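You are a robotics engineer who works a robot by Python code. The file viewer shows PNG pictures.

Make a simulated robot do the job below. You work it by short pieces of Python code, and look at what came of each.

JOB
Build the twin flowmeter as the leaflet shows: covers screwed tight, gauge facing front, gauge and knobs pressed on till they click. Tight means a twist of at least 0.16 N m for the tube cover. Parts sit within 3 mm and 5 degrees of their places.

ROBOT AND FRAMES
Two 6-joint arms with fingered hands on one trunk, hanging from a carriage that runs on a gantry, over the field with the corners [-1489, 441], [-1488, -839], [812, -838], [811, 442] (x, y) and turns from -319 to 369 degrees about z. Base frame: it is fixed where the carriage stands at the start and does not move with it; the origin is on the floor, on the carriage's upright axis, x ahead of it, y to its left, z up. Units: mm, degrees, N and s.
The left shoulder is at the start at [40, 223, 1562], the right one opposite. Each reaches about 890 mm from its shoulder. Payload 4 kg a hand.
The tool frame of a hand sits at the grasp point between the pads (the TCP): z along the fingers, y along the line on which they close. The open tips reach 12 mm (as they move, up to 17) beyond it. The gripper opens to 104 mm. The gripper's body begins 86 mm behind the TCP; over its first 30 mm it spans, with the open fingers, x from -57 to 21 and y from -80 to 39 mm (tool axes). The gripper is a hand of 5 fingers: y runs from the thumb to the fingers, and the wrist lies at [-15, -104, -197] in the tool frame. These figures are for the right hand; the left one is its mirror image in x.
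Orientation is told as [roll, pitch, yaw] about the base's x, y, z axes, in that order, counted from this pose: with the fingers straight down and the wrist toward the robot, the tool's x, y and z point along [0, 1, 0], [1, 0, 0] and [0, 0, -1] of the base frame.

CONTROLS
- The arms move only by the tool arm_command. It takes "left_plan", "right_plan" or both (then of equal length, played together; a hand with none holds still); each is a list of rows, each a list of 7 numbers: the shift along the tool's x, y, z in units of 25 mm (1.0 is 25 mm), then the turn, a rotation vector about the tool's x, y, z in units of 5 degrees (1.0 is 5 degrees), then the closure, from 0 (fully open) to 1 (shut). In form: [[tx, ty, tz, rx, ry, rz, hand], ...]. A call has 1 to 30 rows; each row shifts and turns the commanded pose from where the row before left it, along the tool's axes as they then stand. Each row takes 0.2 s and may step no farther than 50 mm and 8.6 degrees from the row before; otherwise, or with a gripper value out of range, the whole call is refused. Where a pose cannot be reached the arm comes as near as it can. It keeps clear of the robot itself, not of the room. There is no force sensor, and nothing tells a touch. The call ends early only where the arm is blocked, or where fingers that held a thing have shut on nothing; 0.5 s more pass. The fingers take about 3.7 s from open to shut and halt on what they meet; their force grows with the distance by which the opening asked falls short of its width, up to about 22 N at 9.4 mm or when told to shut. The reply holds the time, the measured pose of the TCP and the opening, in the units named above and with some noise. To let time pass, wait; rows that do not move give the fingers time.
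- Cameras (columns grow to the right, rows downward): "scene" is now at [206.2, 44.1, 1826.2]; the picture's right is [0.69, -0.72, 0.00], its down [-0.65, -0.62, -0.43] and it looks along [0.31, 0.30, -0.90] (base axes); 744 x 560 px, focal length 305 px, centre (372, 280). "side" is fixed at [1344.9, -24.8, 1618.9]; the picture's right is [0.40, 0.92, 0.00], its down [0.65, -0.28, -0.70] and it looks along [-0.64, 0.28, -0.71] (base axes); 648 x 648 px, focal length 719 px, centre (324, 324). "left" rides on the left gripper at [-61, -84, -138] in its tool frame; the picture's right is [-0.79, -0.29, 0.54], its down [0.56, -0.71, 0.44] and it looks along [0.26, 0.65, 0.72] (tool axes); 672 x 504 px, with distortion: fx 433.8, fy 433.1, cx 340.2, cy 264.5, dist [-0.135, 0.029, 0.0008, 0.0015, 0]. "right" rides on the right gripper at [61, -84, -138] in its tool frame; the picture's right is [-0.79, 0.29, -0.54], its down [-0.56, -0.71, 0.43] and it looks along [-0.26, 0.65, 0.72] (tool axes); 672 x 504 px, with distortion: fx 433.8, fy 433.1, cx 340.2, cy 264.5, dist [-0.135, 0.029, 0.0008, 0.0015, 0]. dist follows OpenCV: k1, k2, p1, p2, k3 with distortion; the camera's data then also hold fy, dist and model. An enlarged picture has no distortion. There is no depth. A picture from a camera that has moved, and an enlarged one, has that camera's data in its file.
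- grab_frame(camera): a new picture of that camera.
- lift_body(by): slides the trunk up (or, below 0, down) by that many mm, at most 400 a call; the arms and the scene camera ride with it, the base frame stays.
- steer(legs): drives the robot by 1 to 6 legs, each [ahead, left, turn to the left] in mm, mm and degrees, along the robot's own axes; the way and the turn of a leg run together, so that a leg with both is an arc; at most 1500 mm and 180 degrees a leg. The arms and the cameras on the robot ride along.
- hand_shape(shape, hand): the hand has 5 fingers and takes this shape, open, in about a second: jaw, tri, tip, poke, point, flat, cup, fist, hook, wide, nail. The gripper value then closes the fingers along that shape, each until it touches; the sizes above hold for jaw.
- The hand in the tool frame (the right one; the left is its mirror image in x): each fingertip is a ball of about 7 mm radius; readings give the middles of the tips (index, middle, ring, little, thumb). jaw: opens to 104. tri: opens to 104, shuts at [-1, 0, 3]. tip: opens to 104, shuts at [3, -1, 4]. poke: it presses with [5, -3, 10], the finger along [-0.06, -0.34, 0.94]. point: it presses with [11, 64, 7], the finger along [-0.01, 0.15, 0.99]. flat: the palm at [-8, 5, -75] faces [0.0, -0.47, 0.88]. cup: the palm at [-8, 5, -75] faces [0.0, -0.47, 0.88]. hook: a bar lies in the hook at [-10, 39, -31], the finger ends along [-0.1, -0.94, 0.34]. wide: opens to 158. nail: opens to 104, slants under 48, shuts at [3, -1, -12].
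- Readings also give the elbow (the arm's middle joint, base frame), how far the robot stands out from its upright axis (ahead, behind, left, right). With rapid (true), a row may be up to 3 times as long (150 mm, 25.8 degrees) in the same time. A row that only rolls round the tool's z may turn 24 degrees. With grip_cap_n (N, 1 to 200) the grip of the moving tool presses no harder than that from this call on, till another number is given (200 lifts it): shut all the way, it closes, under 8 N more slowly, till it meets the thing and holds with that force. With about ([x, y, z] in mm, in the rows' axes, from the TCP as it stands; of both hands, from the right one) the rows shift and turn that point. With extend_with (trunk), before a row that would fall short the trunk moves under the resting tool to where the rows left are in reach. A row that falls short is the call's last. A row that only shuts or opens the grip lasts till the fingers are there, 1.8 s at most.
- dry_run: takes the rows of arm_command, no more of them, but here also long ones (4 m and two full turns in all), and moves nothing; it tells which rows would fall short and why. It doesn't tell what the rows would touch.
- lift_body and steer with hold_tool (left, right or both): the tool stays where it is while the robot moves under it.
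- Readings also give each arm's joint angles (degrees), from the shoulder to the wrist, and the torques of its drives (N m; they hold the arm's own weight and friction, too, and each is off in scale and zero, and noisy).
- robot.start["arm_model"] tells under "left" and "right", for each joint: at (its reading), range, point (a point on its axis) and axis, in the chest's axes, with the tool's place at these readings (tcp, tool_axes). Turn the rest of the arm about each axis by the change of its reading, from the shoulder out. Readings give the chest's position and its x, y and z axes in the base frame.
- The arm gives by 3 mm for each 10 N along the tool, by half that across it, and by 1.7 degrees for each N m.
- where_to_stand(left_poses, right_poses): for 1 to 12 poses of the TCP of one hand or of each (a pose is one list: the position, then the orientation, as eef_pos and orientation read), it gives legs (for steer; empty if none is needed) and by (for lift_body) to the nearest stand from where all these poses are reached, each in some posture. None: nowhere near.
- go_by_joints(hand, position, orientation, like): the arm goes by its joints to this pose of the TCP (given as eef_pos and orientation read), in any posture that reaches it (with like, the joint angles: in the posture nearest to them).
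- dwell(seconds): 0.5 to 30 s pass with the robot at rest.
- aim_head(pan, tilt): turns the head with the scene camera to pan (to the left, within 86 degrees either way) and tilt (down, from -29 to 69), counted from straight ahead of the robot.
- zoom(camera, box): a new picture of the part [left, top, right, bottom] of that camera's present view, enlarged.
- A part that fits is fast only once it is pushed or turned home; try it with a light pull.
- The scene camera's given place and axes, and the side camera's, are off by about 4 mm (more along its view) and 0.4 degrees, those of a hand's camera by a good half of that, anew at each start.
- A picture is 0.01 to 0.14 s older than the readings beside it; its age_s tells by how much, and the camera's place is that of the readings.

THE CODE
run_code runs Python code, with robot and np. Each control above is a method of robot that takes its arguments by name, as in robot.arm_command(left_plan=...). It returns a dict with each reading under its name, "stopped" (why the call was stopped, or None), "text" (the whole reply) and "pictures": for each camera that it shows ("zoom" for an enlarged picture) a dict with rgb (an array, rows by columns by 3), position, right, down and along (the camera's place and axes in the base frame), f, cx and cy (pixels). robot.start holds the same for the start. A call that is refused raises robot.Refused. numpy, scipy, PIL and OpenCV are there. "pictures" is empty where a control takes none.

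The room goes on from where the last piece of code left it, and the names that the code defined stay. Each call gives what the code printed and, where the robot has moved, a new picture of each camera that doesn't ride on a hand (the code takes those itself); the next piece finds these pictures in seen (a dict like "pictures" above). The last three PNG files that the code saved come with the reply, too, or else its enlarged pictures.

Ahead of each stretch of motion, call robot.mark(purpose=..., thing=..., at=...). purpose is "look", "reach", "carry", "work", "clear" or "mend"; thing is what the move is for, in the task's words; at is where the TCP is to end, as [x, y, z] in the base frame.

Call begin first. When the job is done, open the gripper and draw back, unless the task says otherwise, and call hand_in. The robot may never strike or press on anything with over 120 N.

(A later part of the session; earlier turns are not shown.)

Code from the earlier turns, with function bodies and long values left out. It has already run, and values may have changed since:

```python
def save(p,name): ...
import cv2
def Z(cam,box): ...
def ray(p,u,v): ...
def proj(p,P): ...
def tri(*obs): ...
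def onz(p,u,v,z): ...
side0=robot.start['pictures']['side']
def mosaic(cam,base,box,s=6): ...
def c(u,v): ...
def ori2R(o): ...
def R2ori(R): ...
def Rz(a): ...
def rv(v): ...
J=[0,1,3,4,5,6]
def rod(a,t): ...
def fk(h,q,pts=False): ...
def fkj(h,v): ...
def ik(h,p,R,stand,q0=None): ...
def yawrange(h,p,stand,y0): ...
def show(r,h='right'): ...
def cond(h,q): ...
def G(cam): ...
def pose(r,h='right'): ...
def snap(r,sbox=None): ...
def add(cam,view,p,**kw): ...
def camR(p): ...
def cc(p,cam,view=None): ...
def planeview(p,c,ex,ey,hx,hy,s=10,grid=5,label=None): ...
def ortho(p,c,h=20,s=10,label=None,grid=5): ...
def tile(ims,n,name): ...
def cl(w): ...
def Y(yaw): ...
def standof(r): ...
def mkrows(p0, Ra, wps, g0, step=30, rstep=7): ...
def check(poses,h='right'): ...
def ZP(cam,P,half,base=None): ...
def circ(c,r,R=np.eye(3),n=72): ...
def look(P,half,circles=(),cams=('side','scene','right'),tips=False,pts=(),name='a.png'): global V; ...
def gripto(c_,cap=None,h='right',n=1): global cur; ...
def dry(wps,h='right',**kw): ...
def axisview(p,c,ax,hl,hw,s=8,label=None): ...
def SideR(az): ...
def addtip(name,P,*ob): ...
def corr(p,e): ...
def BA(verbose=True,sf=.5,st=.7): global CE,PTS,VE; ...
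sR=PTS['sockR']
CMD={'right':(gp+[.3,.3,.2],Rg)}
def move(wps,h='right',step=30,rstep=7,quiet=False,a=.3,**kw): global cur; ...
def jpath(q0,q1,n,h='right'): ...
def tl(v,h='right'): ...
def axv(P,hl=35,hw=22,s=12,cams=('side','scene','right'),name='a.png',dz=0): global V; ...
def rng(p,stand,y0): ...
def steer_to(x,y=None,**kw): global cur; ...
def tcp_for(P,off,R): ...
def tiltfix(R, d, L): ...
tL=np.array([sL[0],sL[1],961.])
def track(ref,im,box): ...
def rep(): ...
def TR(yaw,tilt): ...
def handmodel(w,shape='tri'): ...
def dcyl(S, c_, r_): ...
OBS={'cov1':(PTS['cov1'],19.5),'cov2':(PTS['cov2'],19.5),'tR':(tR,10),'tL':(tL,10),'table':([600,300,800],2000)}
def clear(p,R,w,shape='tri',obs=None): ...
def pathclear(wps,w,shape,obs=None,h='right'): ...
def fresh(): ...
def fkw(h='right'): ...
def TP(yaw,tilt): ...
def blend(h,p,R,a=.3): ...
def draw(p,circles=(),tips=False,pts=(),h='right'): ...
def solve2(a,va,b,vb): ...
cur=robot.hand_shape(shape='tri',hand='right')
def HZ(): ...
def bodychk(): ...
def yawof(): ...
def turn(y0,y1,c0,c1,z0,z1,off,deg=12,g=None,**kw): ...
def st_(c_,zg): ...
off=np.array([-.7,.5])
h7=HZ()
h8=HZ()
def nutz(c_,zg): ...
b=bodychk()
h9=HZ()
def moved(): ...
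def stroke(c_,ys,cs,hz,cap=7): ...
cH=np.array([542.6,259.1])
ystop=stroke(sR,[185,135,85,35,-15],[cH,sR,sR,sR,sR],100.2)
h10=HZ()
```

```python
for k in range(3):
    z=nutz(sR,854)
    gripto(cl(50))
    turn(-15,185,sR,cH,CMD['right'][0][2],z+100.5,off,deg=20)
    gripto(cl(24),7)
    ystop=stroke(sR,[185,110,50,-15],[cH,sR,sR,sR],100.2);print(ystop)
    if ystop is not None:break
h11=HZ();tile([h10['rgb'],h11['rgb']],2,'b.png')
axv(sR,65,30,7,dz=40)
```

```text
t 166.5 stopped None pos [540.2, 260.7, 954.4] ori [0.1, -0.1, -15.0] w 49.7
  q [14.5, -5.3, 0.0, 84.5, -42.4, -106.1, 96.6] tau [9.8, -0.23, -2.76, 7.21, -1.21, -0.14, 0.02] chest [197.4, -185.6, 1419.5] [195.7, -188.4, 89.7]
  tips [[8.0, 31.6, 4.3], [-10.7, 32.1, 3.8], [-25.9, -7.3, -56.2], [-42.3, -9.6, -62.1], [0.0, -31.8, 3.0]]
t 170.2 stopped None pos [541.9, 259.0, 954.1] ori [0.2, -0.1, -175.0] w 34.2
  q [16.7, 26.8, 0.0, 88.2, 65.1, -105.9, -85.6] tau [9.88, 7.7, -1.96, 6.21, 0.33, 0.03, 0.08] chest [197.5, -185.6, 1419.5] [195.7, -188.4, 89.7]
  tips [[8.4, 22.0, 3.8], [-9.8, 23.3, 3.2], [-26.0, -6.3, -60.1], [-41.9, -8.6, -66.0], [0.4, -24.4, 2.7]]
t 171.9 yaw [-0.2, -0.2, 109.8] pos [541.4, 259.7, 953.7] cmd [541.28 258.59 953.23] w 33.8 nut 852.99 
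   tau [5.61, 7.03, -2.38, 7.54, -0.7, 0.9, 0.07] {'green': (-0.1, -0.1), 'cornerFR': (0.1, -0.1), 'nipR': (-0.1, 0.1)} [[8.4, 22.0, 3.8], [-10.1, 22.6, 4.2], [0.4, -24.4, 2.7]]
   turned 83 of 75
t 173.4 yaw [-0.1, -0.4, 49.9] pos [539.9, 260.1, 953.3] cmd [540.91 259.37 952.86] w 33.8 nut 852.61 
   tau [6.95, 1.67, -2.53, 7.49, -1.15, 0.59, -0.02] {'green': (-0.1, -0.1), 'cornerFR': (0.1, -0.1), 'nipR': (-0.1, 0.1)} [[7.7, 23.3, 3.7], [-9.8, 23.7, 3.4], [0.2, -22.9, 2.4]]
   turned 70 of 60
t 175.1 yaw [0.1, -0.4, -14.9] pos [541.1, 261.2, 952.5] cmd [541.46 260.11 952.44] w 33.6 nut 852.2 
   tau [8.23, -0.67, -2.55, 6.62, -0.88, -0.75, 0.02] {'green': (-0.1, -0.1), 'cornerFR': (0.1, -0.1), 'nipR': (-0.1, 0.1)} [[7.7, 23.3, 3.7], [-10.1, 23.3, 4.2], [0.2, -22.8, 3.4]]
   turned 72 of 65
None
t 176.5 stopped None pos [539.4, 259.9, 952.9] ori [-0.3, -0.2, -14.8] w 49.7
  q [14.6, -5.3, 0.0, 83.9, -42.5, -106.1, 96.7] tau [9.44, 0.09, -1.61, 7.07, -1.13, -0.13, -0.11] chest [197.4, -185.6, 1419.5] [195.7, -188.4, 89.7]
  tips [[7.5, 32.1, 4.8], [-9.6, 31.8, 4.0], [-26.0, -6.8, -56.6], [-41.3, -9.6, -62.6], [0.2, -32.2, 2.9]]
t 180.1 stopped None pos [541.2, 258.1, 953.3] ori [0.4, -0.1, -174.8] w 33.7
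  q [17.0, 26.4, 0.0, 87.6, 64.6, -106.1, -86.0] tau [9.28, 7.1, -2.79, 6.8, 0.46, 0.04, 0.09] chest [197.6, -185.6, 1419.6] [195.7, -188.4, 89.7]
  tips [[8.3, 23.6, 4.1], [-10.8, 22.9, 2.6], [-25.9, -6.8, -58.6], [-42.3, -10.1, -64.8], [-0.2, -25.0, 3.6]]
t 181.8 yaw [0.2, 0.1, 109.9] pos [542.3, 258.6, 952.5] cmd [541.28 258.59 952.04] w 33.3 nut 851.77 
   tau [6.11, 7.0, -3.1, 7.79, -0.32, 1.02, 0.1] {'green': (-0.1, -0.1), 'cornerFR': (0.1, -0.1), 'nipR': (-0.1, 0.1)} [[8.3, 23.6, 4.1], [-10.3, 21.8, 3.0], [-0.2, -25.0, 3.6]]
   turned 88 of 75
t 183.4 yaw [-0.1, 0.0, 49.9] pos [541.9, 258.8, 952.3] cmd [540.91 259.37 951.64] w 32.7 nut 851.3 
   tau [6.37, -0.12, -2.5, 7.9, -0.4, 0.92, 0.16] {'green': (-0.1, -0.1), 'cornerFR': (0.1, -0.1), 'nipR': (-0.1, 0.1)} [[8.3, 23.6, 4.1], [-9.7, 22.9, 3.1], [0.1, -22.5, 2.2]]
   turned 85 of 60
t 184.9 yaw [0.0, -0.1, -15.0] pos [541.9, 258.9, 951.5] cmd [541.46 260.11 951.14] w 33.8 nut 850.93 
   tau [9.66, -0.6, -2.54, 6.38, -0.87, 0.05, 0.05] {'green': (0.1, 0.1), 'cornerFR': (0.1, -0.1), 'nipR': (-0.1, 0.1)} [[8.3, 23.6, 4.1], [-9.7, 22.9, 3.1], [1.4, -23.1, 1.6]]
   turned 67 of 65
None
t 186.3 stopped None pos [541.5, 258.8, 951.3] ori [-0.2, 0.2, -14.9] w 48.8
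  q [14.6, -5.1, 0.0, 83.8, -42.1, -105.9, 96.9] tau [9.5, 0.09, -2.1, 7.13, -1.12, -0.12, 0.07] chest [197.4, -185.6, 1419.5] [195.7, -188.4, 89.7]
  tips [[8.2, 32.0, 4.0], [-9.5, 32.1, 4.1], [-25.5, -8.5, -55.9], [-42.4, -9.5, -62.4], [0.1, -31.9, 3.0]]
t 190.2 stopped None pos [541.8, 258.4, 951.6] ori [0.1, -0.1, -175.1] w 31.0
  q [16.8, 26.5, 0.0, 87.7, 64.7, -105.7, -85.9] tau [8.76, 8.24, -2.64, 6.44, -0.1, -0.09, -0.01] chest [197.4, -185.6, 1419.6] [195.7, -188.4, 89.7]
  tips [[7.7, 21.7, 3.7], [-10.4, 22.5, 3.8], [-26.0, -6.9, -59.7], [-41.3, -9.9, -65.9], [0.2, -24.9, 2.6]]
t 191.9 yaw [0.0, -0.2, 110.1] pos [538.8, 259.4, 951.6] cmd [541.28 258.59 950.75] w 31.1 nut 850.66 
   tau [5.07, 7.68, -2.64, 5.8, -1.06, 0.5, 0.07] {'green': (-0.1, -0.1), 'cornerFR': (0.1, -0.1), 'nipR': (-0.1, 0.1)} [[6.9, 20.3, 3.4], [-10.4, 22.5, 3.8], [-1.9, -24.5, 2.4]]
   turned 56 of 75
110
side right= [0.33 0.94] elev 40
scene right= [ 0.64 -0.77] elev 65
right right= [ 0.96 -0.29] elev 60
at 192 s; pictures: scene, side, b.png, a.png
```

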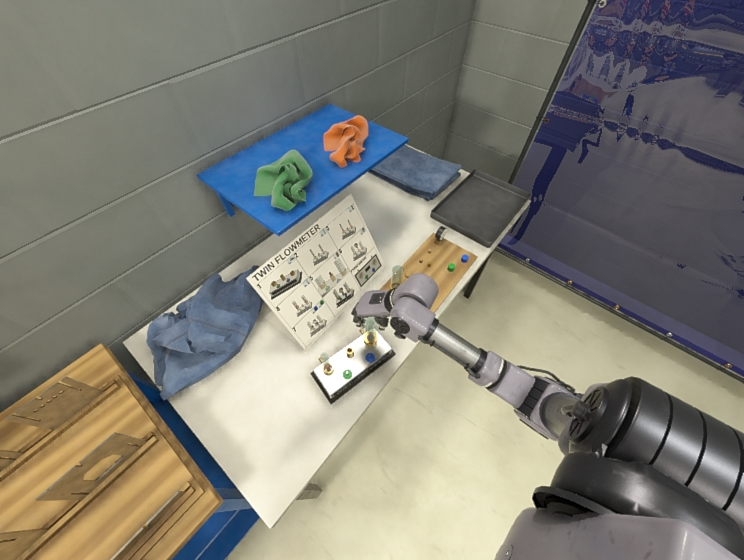

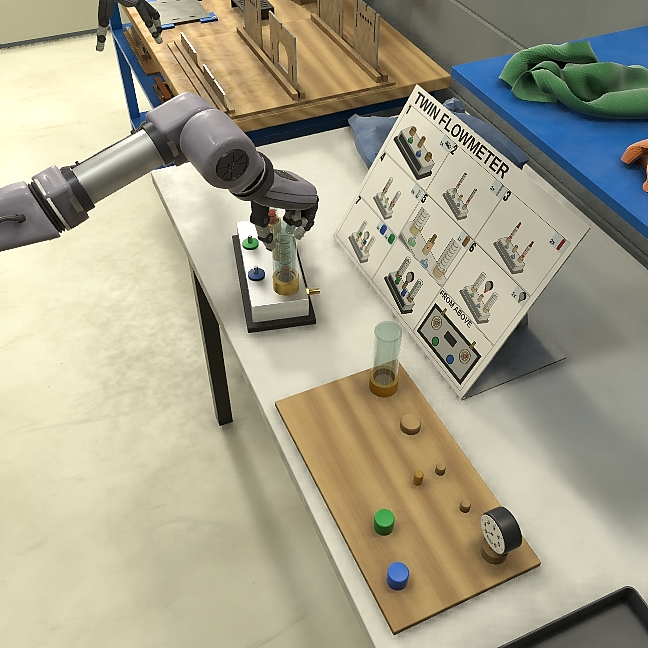

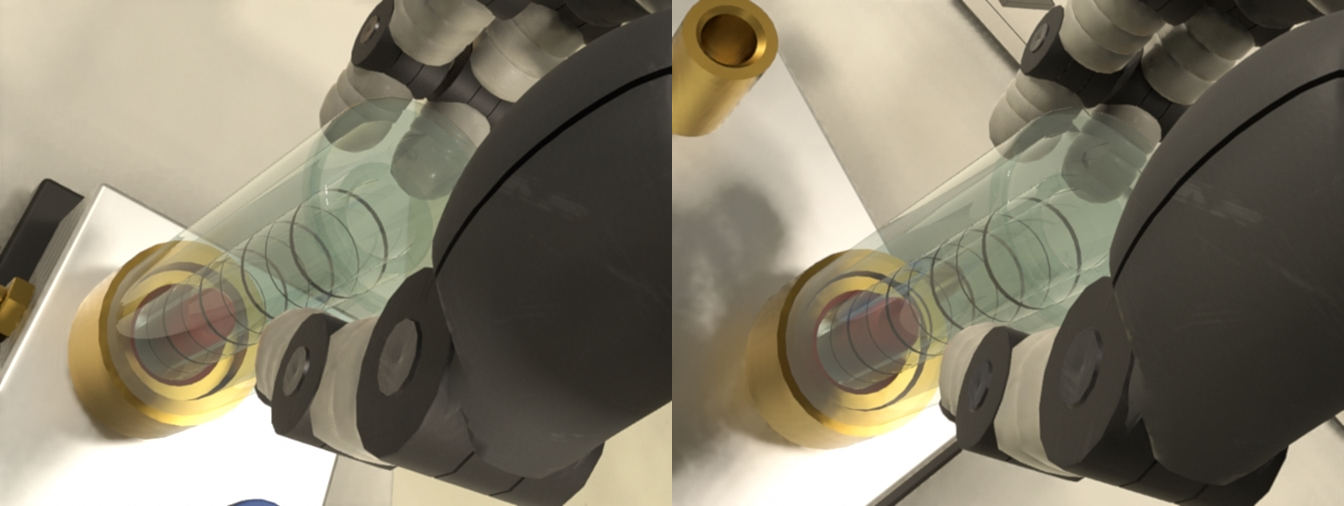

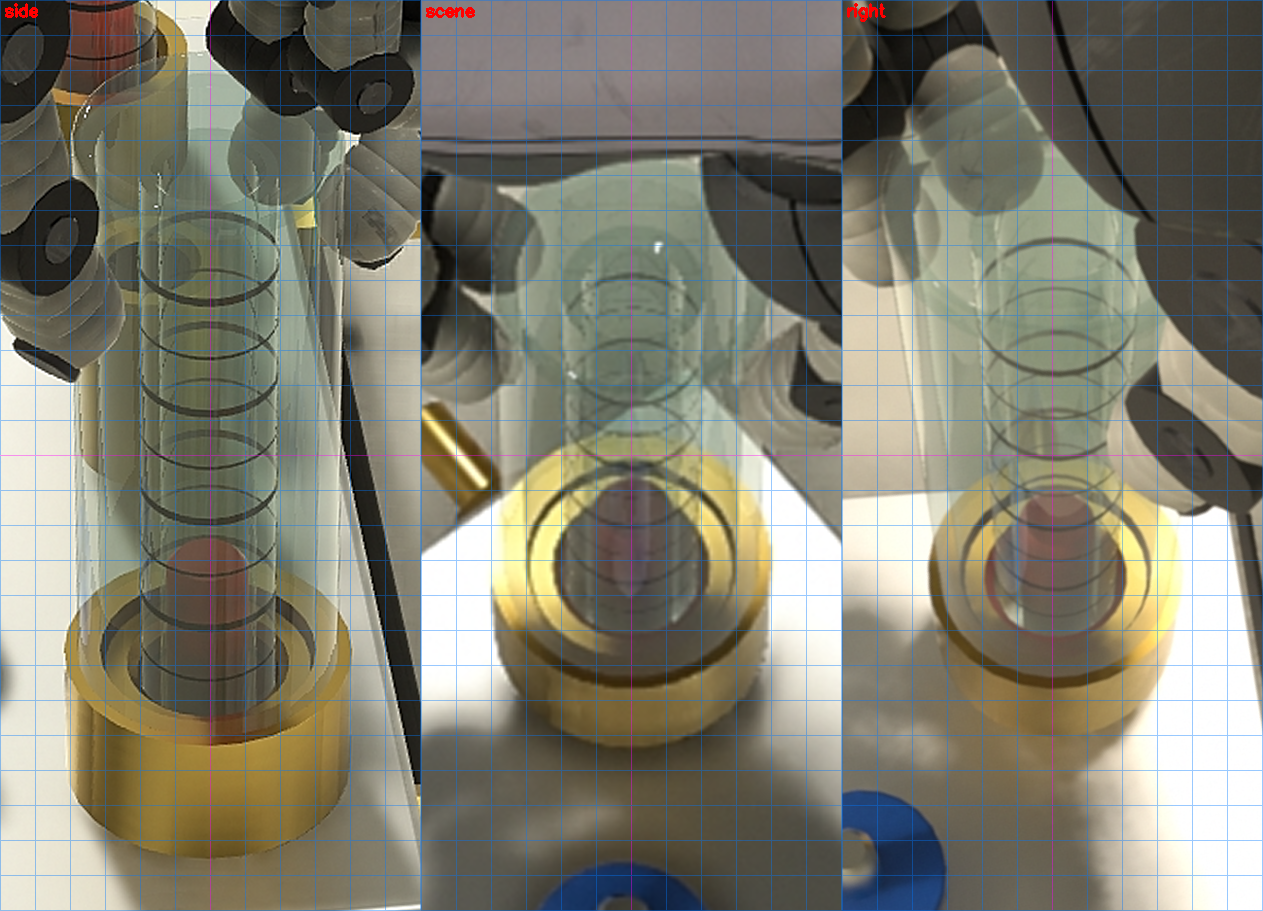

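```python
def nuttop(c_): 
    return round(float(np.mean([nutz(c_,872.6) for i in range(2)])),3)
def facets(c_,z,N=None):
    p=ZP('side',np.r_[c_[:2],865],40,base=side0);d=p['position']-c_;az=np.arctan2(d[1],d[0]);g=cv2.GaussianBlur(p['rgb'].astype(np.float32),(0,0),.8)
    t=az+np.radians(np.arange(-80,80,.5));rs=np.arange(19.8,22.2,.03)
    P=np.stack(np.broadcast_arrays(c_[0]+rs[:,None]*np.cos(t)[None],c_[1]+rs[:,None]*np.sin(t)[None],z),-1)
    uv=proj(p,P.reshape(-1,3)).reshape(len(rs),len(t),2).astype(np.float32);prof=cv2.remap(g,uv[...,0],uv[...,1],cv2.INTER_CUBIC)
    e=np.linalg.norm(np.gradient(prof,axis=0),axis=2)**3;r_=(e*rs[:,None]).sum(0)/e.sum(0);r_-=np.polyval(np.polyfit(t,r_,6),t)
    return {n:(round(float(abs(c:=(r_*np.exp(1j*n*t)).mean())),3),round(float(np.degrees(np.angle(c))/n),1)) for n in ((16,20,24,28,32,36,40,48) if N is None else [N])}
print(nuttop(sR),facets(sR,850.66))
gripto(cl(20),14,n=2);st_(sR,854);print(nuttop(sR),facets(sR,850.66))
turn(110,92,sR,sR,950.75,950.9,off,deg=3);st_(sR,854);print(nuttop(sR),facets(sR,850.66))
h12=HZ();tile([h11['rgb'],h12['rgb']],2,'b.png')
```

```text
872.92 {16: (0.011, -2.3), 20: (0.01, -3.0), 24: (0.012, -0.7), 28: (0.023, 6.4), 32: (0.01, -2.2), 36: (0.007, -4.8), 40: (0.011, -3.6), 48: (0.002, 3.0)}
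t 192.4 stopped None pos [539.0, 259.2, 951.5] ori [-0.1, -0.1, 110.2] w 29.8
  q [-5.9, 24.6, 0.0, 112.2, 32.6, -67.8, -11.9] tau [5.29, 7.29, -2.23, 6.31, -0.73, 0.61, 0.01] chest [197.3, -185.7, 1419.6] [195.7, -188.5, 89.7]
  tips [[6.9, 20.3, 3.4], [-10.4, 22.5, 3.8], [-26.8, -5.3, -66.4], [-43.5, -6.5, -71.0], [-1.6, -24.0, 3.7]]
t 192.4 yaw [-0.1, -0.1, 110.2] pos [539.0, 259.2, 951.5] cmd [541.28 258.59 950.75] w 29.8 nut 850.66 
   tau [5.29, 7.29, -2.23, 6.31, -0.73, 0.61, 0.01] {'green': (-0.1, -0.1), 'cornerFR': (0.1, -0.1), 'nipR': (-0.1, 0.1)} [[6.9, 20.3, 3.4], [-10.4, 22.5, 3.8], [-1.6, -24.0, 3.7]]
872.92 {16: (0.005, -2.8), 20: (0.016, -2.5), 24: (0.018, -1.0), 28: (0.012, 5.4), 32: (0.008, -2.4), 36: (0.004, -4.3), 40: (0.007, -2.3), 48: (0.003, -2.6)}
t 193.9 yaw [0.1, -0.1, 92.6] pos [538.4, 259.9, 951.5] cmd [541.08 258.78 950.9 ] w 29.6 nut 850.61 
   tau [4.98, 7.23, -2.59, 6.86, -1.11, 0.44, 0.1] {'green': (-0.1, -0.1), 'cornerFR': (0.1, -0.1), 'nipR': (-0.1, 0.1)} [[6.9, 20.3, 3.4], [-10.4, 22.5, 3.8], [-2.4, -23.9, 2.7]]
872.83 {16: (0.006, 4.9), 20: (0.009, 1.4), 24: (0.011, -1.6), 28: (0.013, 3.3), 32: (0.002, -0.8), 36: (0.006, -3.2), 40: (0.012, 0.3), 48: (0.005, -2.5)}
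at 194 s; pictures: scene, side, b.png
```

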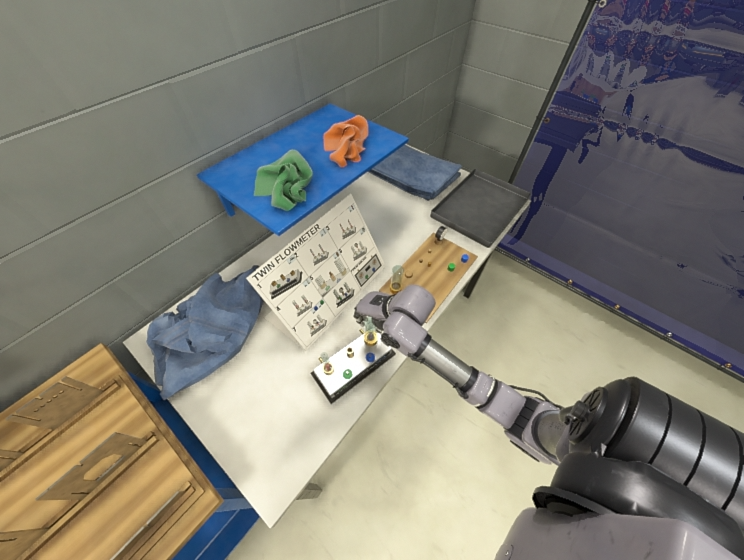

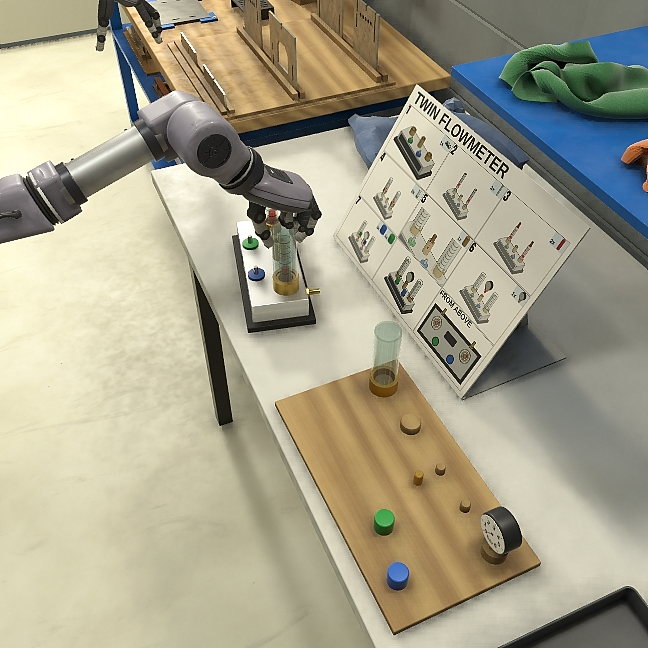

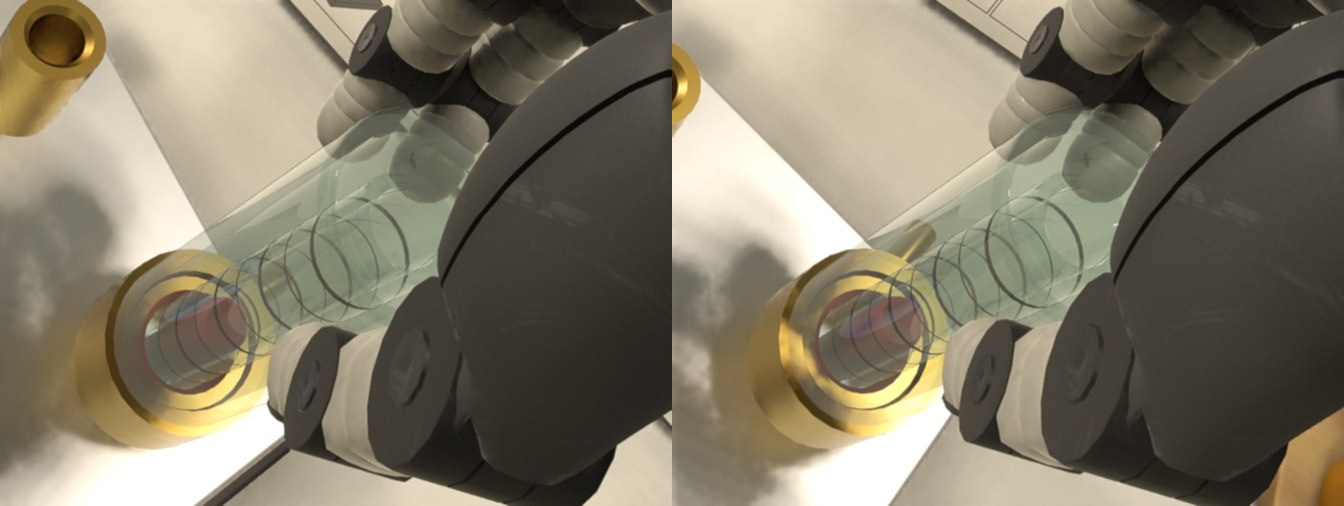

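```python
def side_nut(c_): return planeview(ZP('side',np.r_[c_[:2],865],40,base=side0),np.r_[c_[:2],872.8],[.33,.94,0],[-.94,.33,0],26,26,10,0)
ims=[side_nut(sR)];y=92;z=nuttop(sR)
for k in range(3):
    turn(y,y-18,sR,sR,950.9,950.9,off,deg=3);y-=18;st_(sR,854);z2=nuttop(sR);print('   top',z2,'turned',round((z-z2)*180));ims.append(side_nut(sR))
    if (z-z2)*180<7 or moved():break
    z=z2
h13=HZ();tile([h12['rgb'],h13['rgb']],2,'b.png');tile(ims,3,'a.png')
```

```text
t 195.4 yaw [0.4, -0.1, 74.9] pos [538.0, 260.5, 950.1] cmd [540.95 259.01 950.9 ] w 29.1 nut 850.59 
   tau [4.66, 5.22, -2.64, 6.54, -1.81, -0.32, 0.22] {'green': (-0.1, -0.1), 'cornerFR': (0.1, -0.1), 'nipR': (-0.1, 0.1)} [[6.9, 20.3, 3.4], [-10.3, 22.9, 4.0], [-2.8, -23.2, 3.6]]
   top 872.79 turned 8
t 196.9 yaw [0.5, 0.0, 57.0] pos [534.1, 263.6, 950.1] cmd [540.9  259.28 950.9 ] w 27.9 nut 850.6 
   tau [3.04, 7.42, -3.27, 6.81, -2.93, -2.02, -0.24] {'green': (-0.1, -0.1), 'cornerFR': (0.1, -0.1), 'nipR': (-0.1, 0.1)} [[6.9, 16.0, 2.6], [-10.3, 22.9, 4.0], [2.9, -20.4, 2.1]]
   top 872.76 turned 5
at 197 s; pictures: scene, side, b.png, a.png
```

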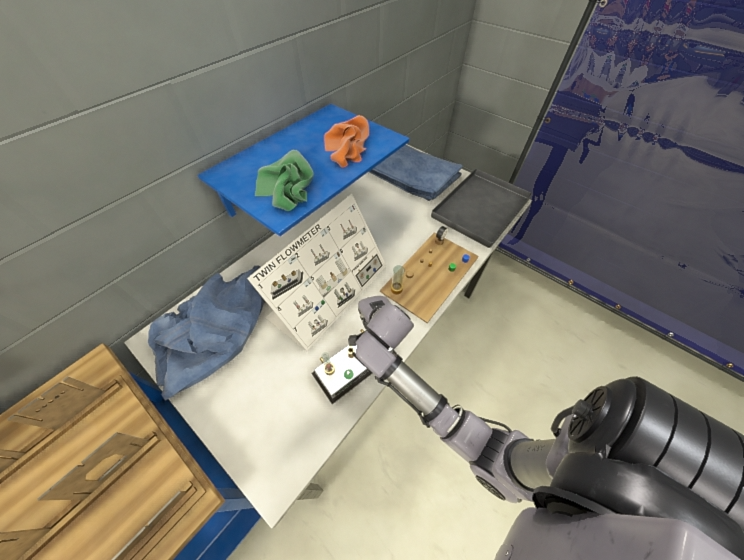

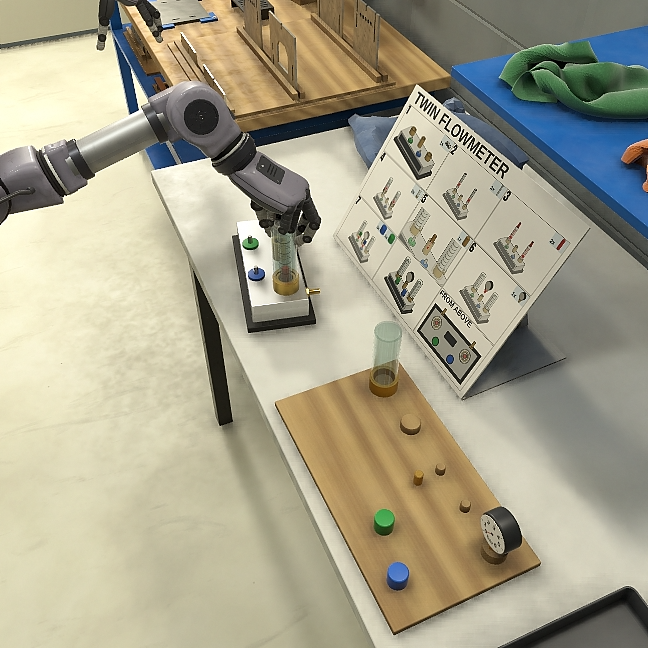

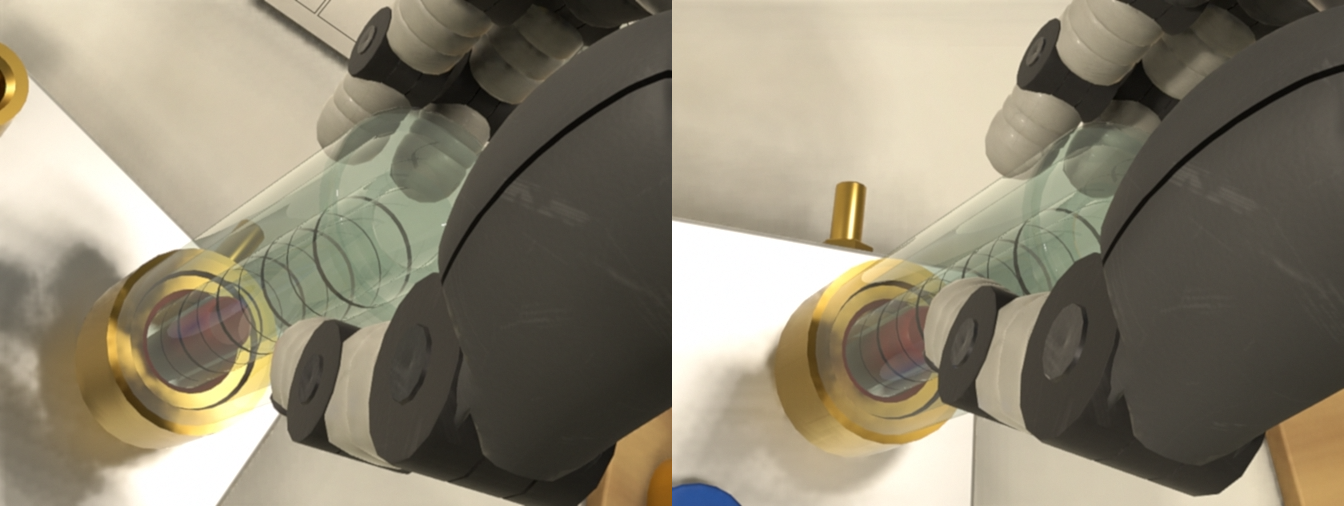

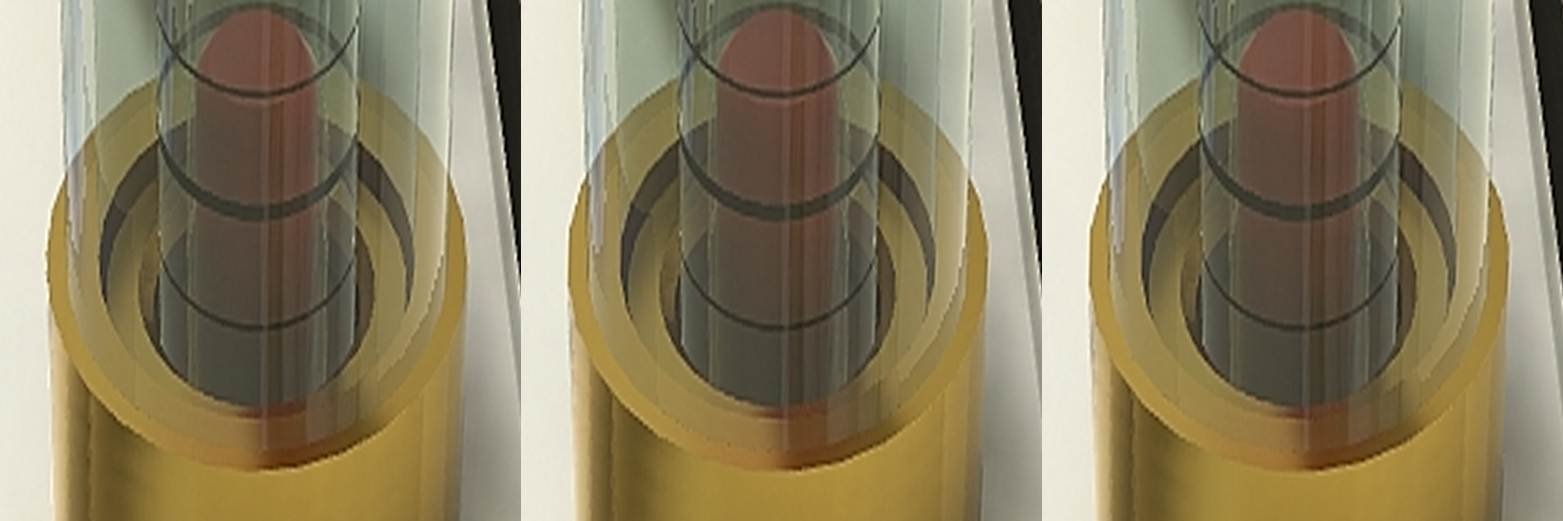

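```python
def wrench(q,dt):
    q=np.array(q,float);e,R,Jm,_=fkj('right',q[J]);Jt=np.r_[R.T@Jm[:3]/1000,R.T@Jm[3:]/200].T
    sg=np.array([.6,.7,.5,.15,.12,.06]);pr=np.array([15,15,15,.06,.06,1.])
    A=np.r_[Jt/sg[:,None],np.diag(1/pr)];b=np.r_[np.array(dt)[J]/sg,np.zeros(6)]
    return np.linalg.lstsq(A,b,rcond=None)[0],np.sqrt(np.diag(np.linalg.inv(A.T@A)))
ql=cur['right_joint angles'];tl_=np.array(cur['right_joint torques'])
robot.mark(purpose='clear',thing='first tube cover',at=[545,262,1000])
gripto(cl(56))
t0=np.array(cur['right_joint torques']);print('yaw57',wrench(ql,tl_-t0))
for yw,t,base in [(75,[4.66,5.22,0,6.54,-1.81,-.32,.22],[5.7,3.2,0,7.7,-.45,.95,.05]),(92,[4.98,7.23,0,6.86,-1.11,.44,.1],[5.5,5.2,0,7.7,-.45,.97,.05]),(110,[5.07,7.68,0,5.8,-1.06,.5,.07],[5.8,7.0,0,7.7,-.45,.97,.05])]:
    q,e,m=ik('right',[541,259,951],Y(yw),standof(cur),ql);print(yw,wrench(q,np.array(t)-base))
print(nuttop(sR),bodychk())
```

```text
t 198.5 stopped None pos [539.2, 259.3, 950.1] ori [0.0, 0.0, 56.3] w 56.0
  q [-3.2, 2.8, 0.0, 108.4, -17.7, -74.3, 34.3] tau [6.53, 2.33, -2.43, 7.48, -0.87, 0.73, 0.01] chest [195.5, -185.7, 1419.8] [195.7, -188.4, 89.7]
  tips [[8.4, 35.1, 3.9], [-10.8, 35.1, 4.0], [-26.2, -7.0, -56.1], [-42.2, -10.2, -62.1], [0.5, -36.3, 2.5]]
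yaw57 (array([-13.61,  -7.14,  -3.56,   0.03,   0.  ,   0.36]), array([0.67, 1.31, 1.37, 0.06, 0.06, 0.08]))
75 (array([-6.48, -3.77, -0.93,  0.02, -0.  ,  0.55]), array([0.71, 1.21, 1.39, 0.06, 0.06, 0.08]))
92 (array([-3.13, -2.27, -0.22,  0.01,  0.01,  0.22]), array([0.72, 1.13, 1.42, 0.06, 0.06, 0.08]))
110 (array([-2.62, -1.41,  2.78,  0.01,  0.  ,  0.19]), array([0.7 , 1.06, 1.48, 0.06, 0.06, 0.08]))
872.8 {'green': (-0.1, -0.1), 'cornerFR': (0.1, -0.1), 'nipR': (-0.1, 0.1)}
at 199 s; pictures: scene, side, 864_zoom.png, 865_zoom.png, 866_zoom.png
```

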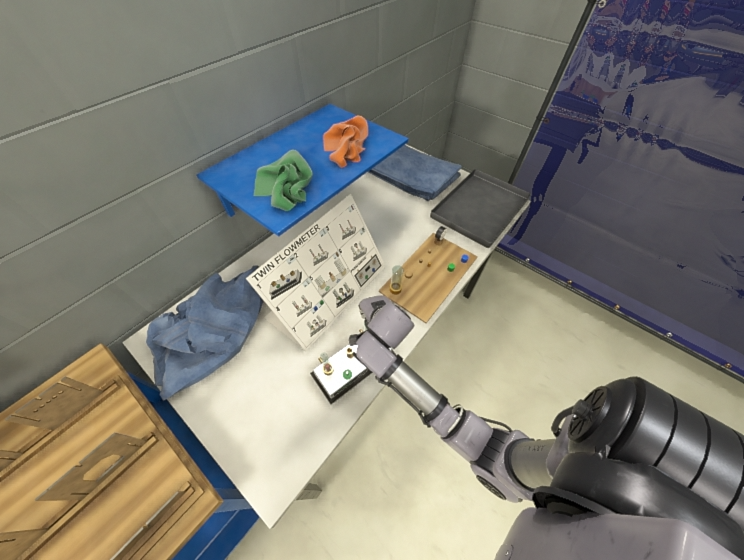

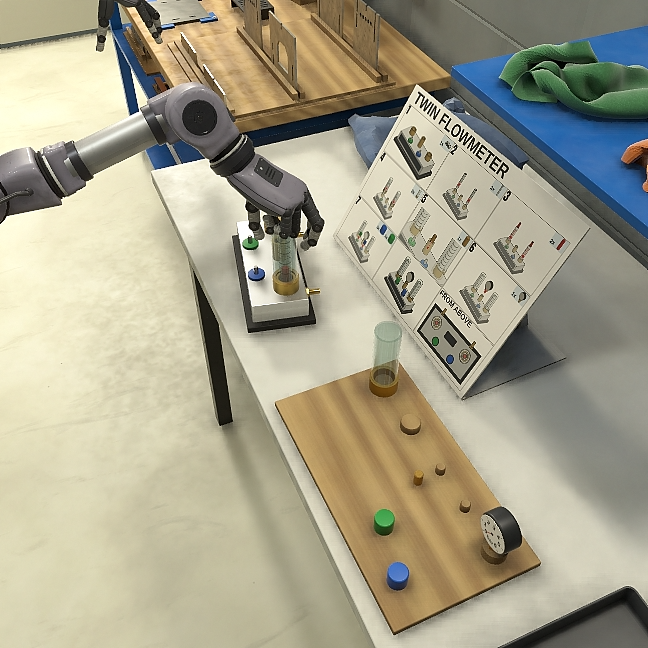

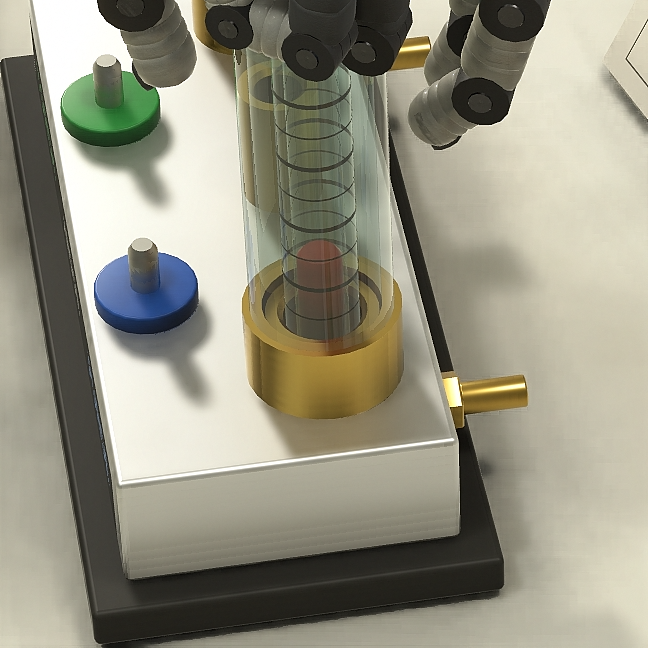

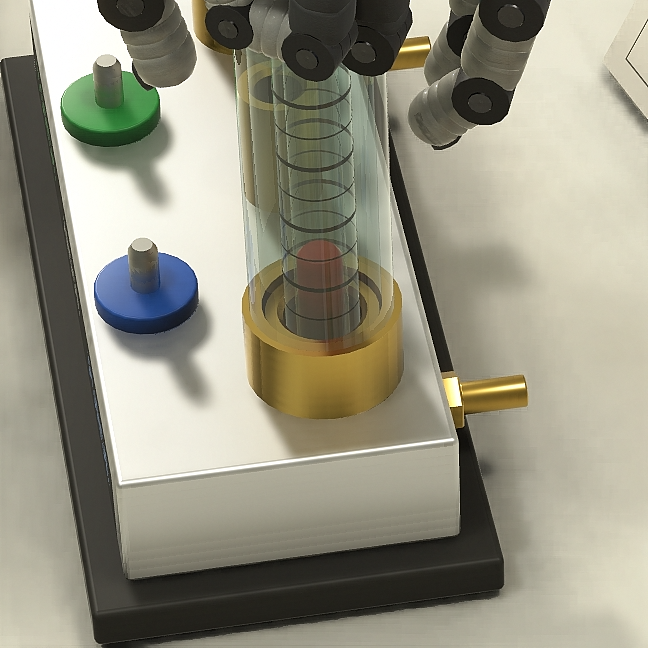

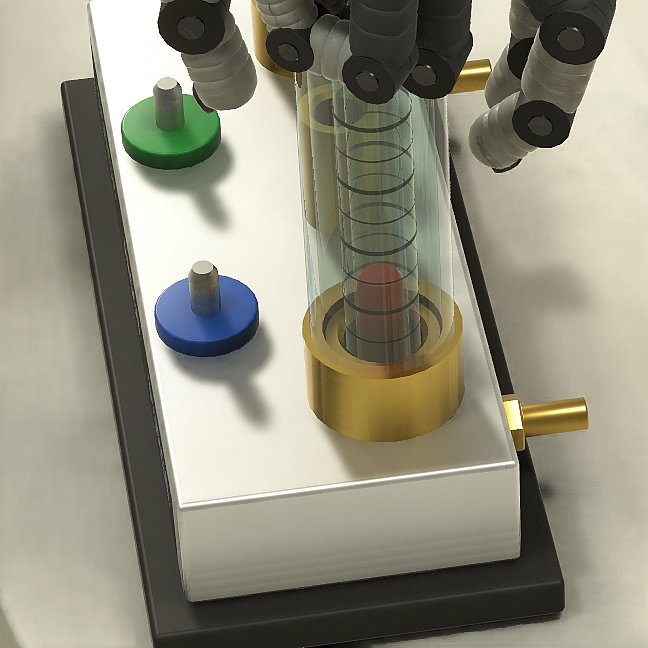

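```python
blend('right',*CMD['right'],.7);p0,Ra=CMD['right'];Rc=Y(60);c1_=PTS['cov1'];gp=tcp_for(c1_,[-.8,-.3,-16],Rc)
del OBS['cov2'];OBS['tR']=(np.r_[sR[:2],968],19.5)
robot.mark(purpose='reach',thing='second tube cover',at=gp.round().tolist())
wps=[(p0+[1,0,40],None,cl(60),20),([600,278,1005],None,None,32),([725,316,975],Rc,None,33),(gp+[0,0,30],Rc,None,16)]
print(pathclear(wps,56,'tri'))
move(wps,a=.7)
look(c1_,45,[(c1_,18.75)],tips=True)
```

```text
{'cov1': 10, 'tR': 8, 'tL': 120, 'table': 129, 'g1': 240, 'g2': 216}
t 201.5 stopped None pos [757.3, 324.8, 940.5] ori [0.1, 0.2, 59.7] w 59.4
  q [9.6, 33.3, 0.0, 79.5, 16.1, -57.5, 29.0] tau [8.25, 11.31, -2.94, 7.39, -0.95, 0.89, -0.01] chest [195.5, -185.7, 1419.9] [195.7, -188.4, 89.7]
  tips [[9.6, 36.4, 4.1], [-10.2, 37.0, 4.1], [-26.2, -7.0, -56.1], [-42.2, -10.2, -62.1], [-0.2, -38.0, 2.5]]
  err [ 0.29 -1.19 -0.43] margin [26. 85.] rows 13
at 202 s; pictures: scene, side, a.png
```

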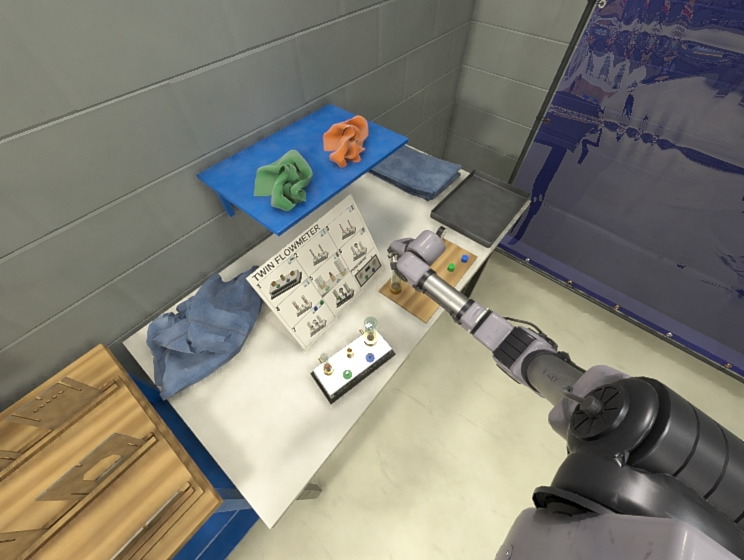

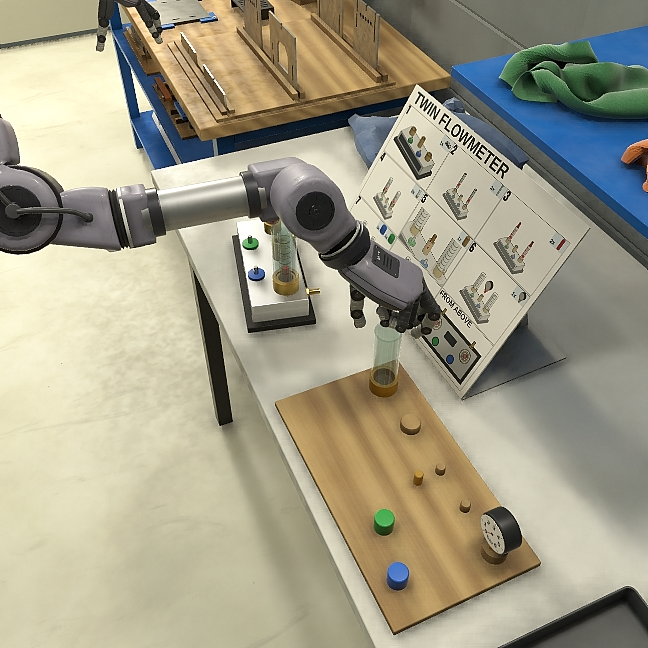

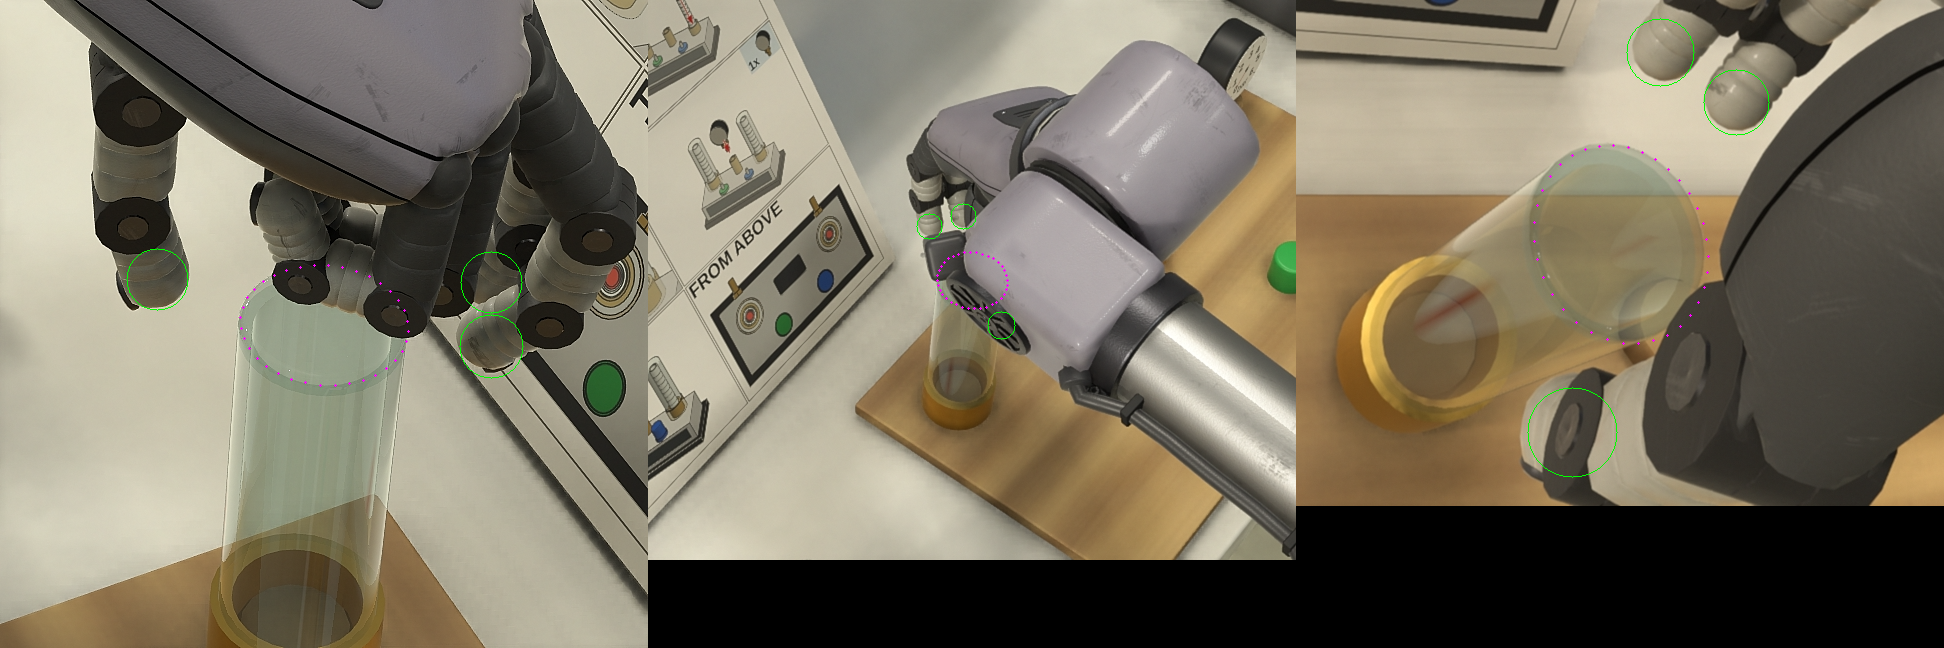

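```python
st2=(50,-180,89.7,1420);print(rng([395,291,955],st2,120),rng([395,291,1085],st2,120))
move([(gp+[-.3,0,0],Rc,cl(54),10)],a=.5)
gripto(cl(24),7);h1=HZ();assert 28<cur['right_gripper_width']<37
robot.mark(purpose='carry',thing='second tube cover',at=[395,291,957])
p0,Ra=CMD['right'];foot=np.array([.3,-.6,101.3]);pe=tcp_for(tL+[0,0,9],foot,Y(150));s=standof(cur);dS=np.array([st2[0]-s[0],st2[1]-s[1],0])
move([(p0+[0,0,21],None,None,7),(p0+[-12,-3,60],Y(70),None,22),([670,305,1060],Y(108),None,30),([590,292,1087],Y(136),None,28),(pe+[4,0,14]-dS,Y(150),None,16)],rstep=8,a=.5)
h2=HZ();assert 28<cur['right_gripper_width']<37
steer_to(*st2[:2])
move([(pe,Y(150),None,5)],a=.5)
h3=HZ();tile([h1['rgb'][:,:660],h2['rgb'][:,:660],h3['rgb'][:,:660]],3,'b.png')
axv(tL,65,30,7,dz=35)
```

```text
(-20, 190) (10, 170)
t 202.6 stopped None pos [758.1, 325.2, 912.2] ori [0.1, -0.1, 60.1] w 54.3
  q [10.2, 31.1, 0.0, 74.4, 14.5, -52.6, 27.2] tau [8.05, 11.64, -1.75, 7.42, -0.97, 0.78, 0.08] chest [195.5, -185.7, 1419.9] [195.7, -188.4, 89.7]
  tips [[8.7, 34.0, 3.4], [-10.2, 34.1, 3.9], [-26.2, -7.0, -56.1], [-42.2, -10.2, -62.1], [0.3, -35.5, 3.1]]
  err [ 1.39 -0.79  1.27] margin [54. 86.] rows 3
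t 203.9 stopped None pos [757.9, 325.2, 912.3] ori [0.1, -0.2, 60.1] w 32.7
  q [10.1, 31.1, 0.0, 74.4, 14.4, -52.5, 27.3] tau [9.04, 10.92, -2.26, 6.68, -0.95, 0.92, 0.0] chest [195.5, -185.7, 1419.8] [195.7, -188.4, 89.7]
  tips [[8.5, 23.0, 4.4], [-9.9, 22.5, 3.8], [-25.3, -7.7, -61.3], [-41.7, -10.3, -65.9], [0.3, -24.0, 2.5]]
t 207.8 stopped None pos [542.6, 286.8, 1084.8] ori [-0.1, 0.1, 149.9] w 32.9
  q [14.2, 39.7, 0.0, 111.0, 70.7, -91.7, -38.2] tau [8.85, 9.62, -2.54, 6.08, -0.12, 0.76, -0.06] chest [195.6, -185.9, 1419.8] [195.7, -188.4, 89.7]
  tips [[7.4, 23.0, 3.7], [-10.1, 22.6, 3.7], [-26.6, -4.2, -65.9], [-42.7, -6.5, -70.7], [0.3, -24.0, 2.5]]
  err [-1.83  0.53 -0.5 ] margin [24. 60.] rows 17
t 209.4 stopped None pos [399.7, 292.0, 1085.0] ori [-0.2, 0.1, 149.8] w 32.9
  q [14.2, 39.8, 0.0, 111.0, 70.8, -91.6, -38.0] tau [9.17, 9.94, -2.4, 5.27, -0.14, 0.74, 0.11] chest [51.3, -179.1, 1418.9] [48.3, -182.3, 89.7]
  tips [[7.4, 23.0, 3.7], [-9.4, 22.9, 4.4], [-26.6, -4.2, -65.9], [-42.7, -6.5, -70.7], [0.3, -24.0, 2.5]]
t 210.5 stopped None pos [393.8, 291.5, 1073.0] ori [-0.1, 0.2, 149.8] w 32.9
  q [13.4, 37.9, 0.0, 110.6, 68.7, -91.5, -39.0] tau [9.25, 10.32, -2.48, 6.72, -0.12, 0.69, 0.03] chest [50.9, -179.1, 1418.9] [51.2, -180.0, 89.6]
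  tips [[7.4, 23.0, 3.7], [-9.4, 22.9, 4.4], [-26.6, -4.2, -65.9], [-42.7, -6.5, -70.7], [0.3, -24.0, 2.5]]
  err [-1.13 -0.47  1.7 ] margin [24. 70.] rows 3
side right= [0.32 0.95] elev 32
scene right= [ 0.68 -0.73] elev 61
right right= [0.92 0.39] elev 65
at 210 s; pictures: scene, side, b.png, a.png
```

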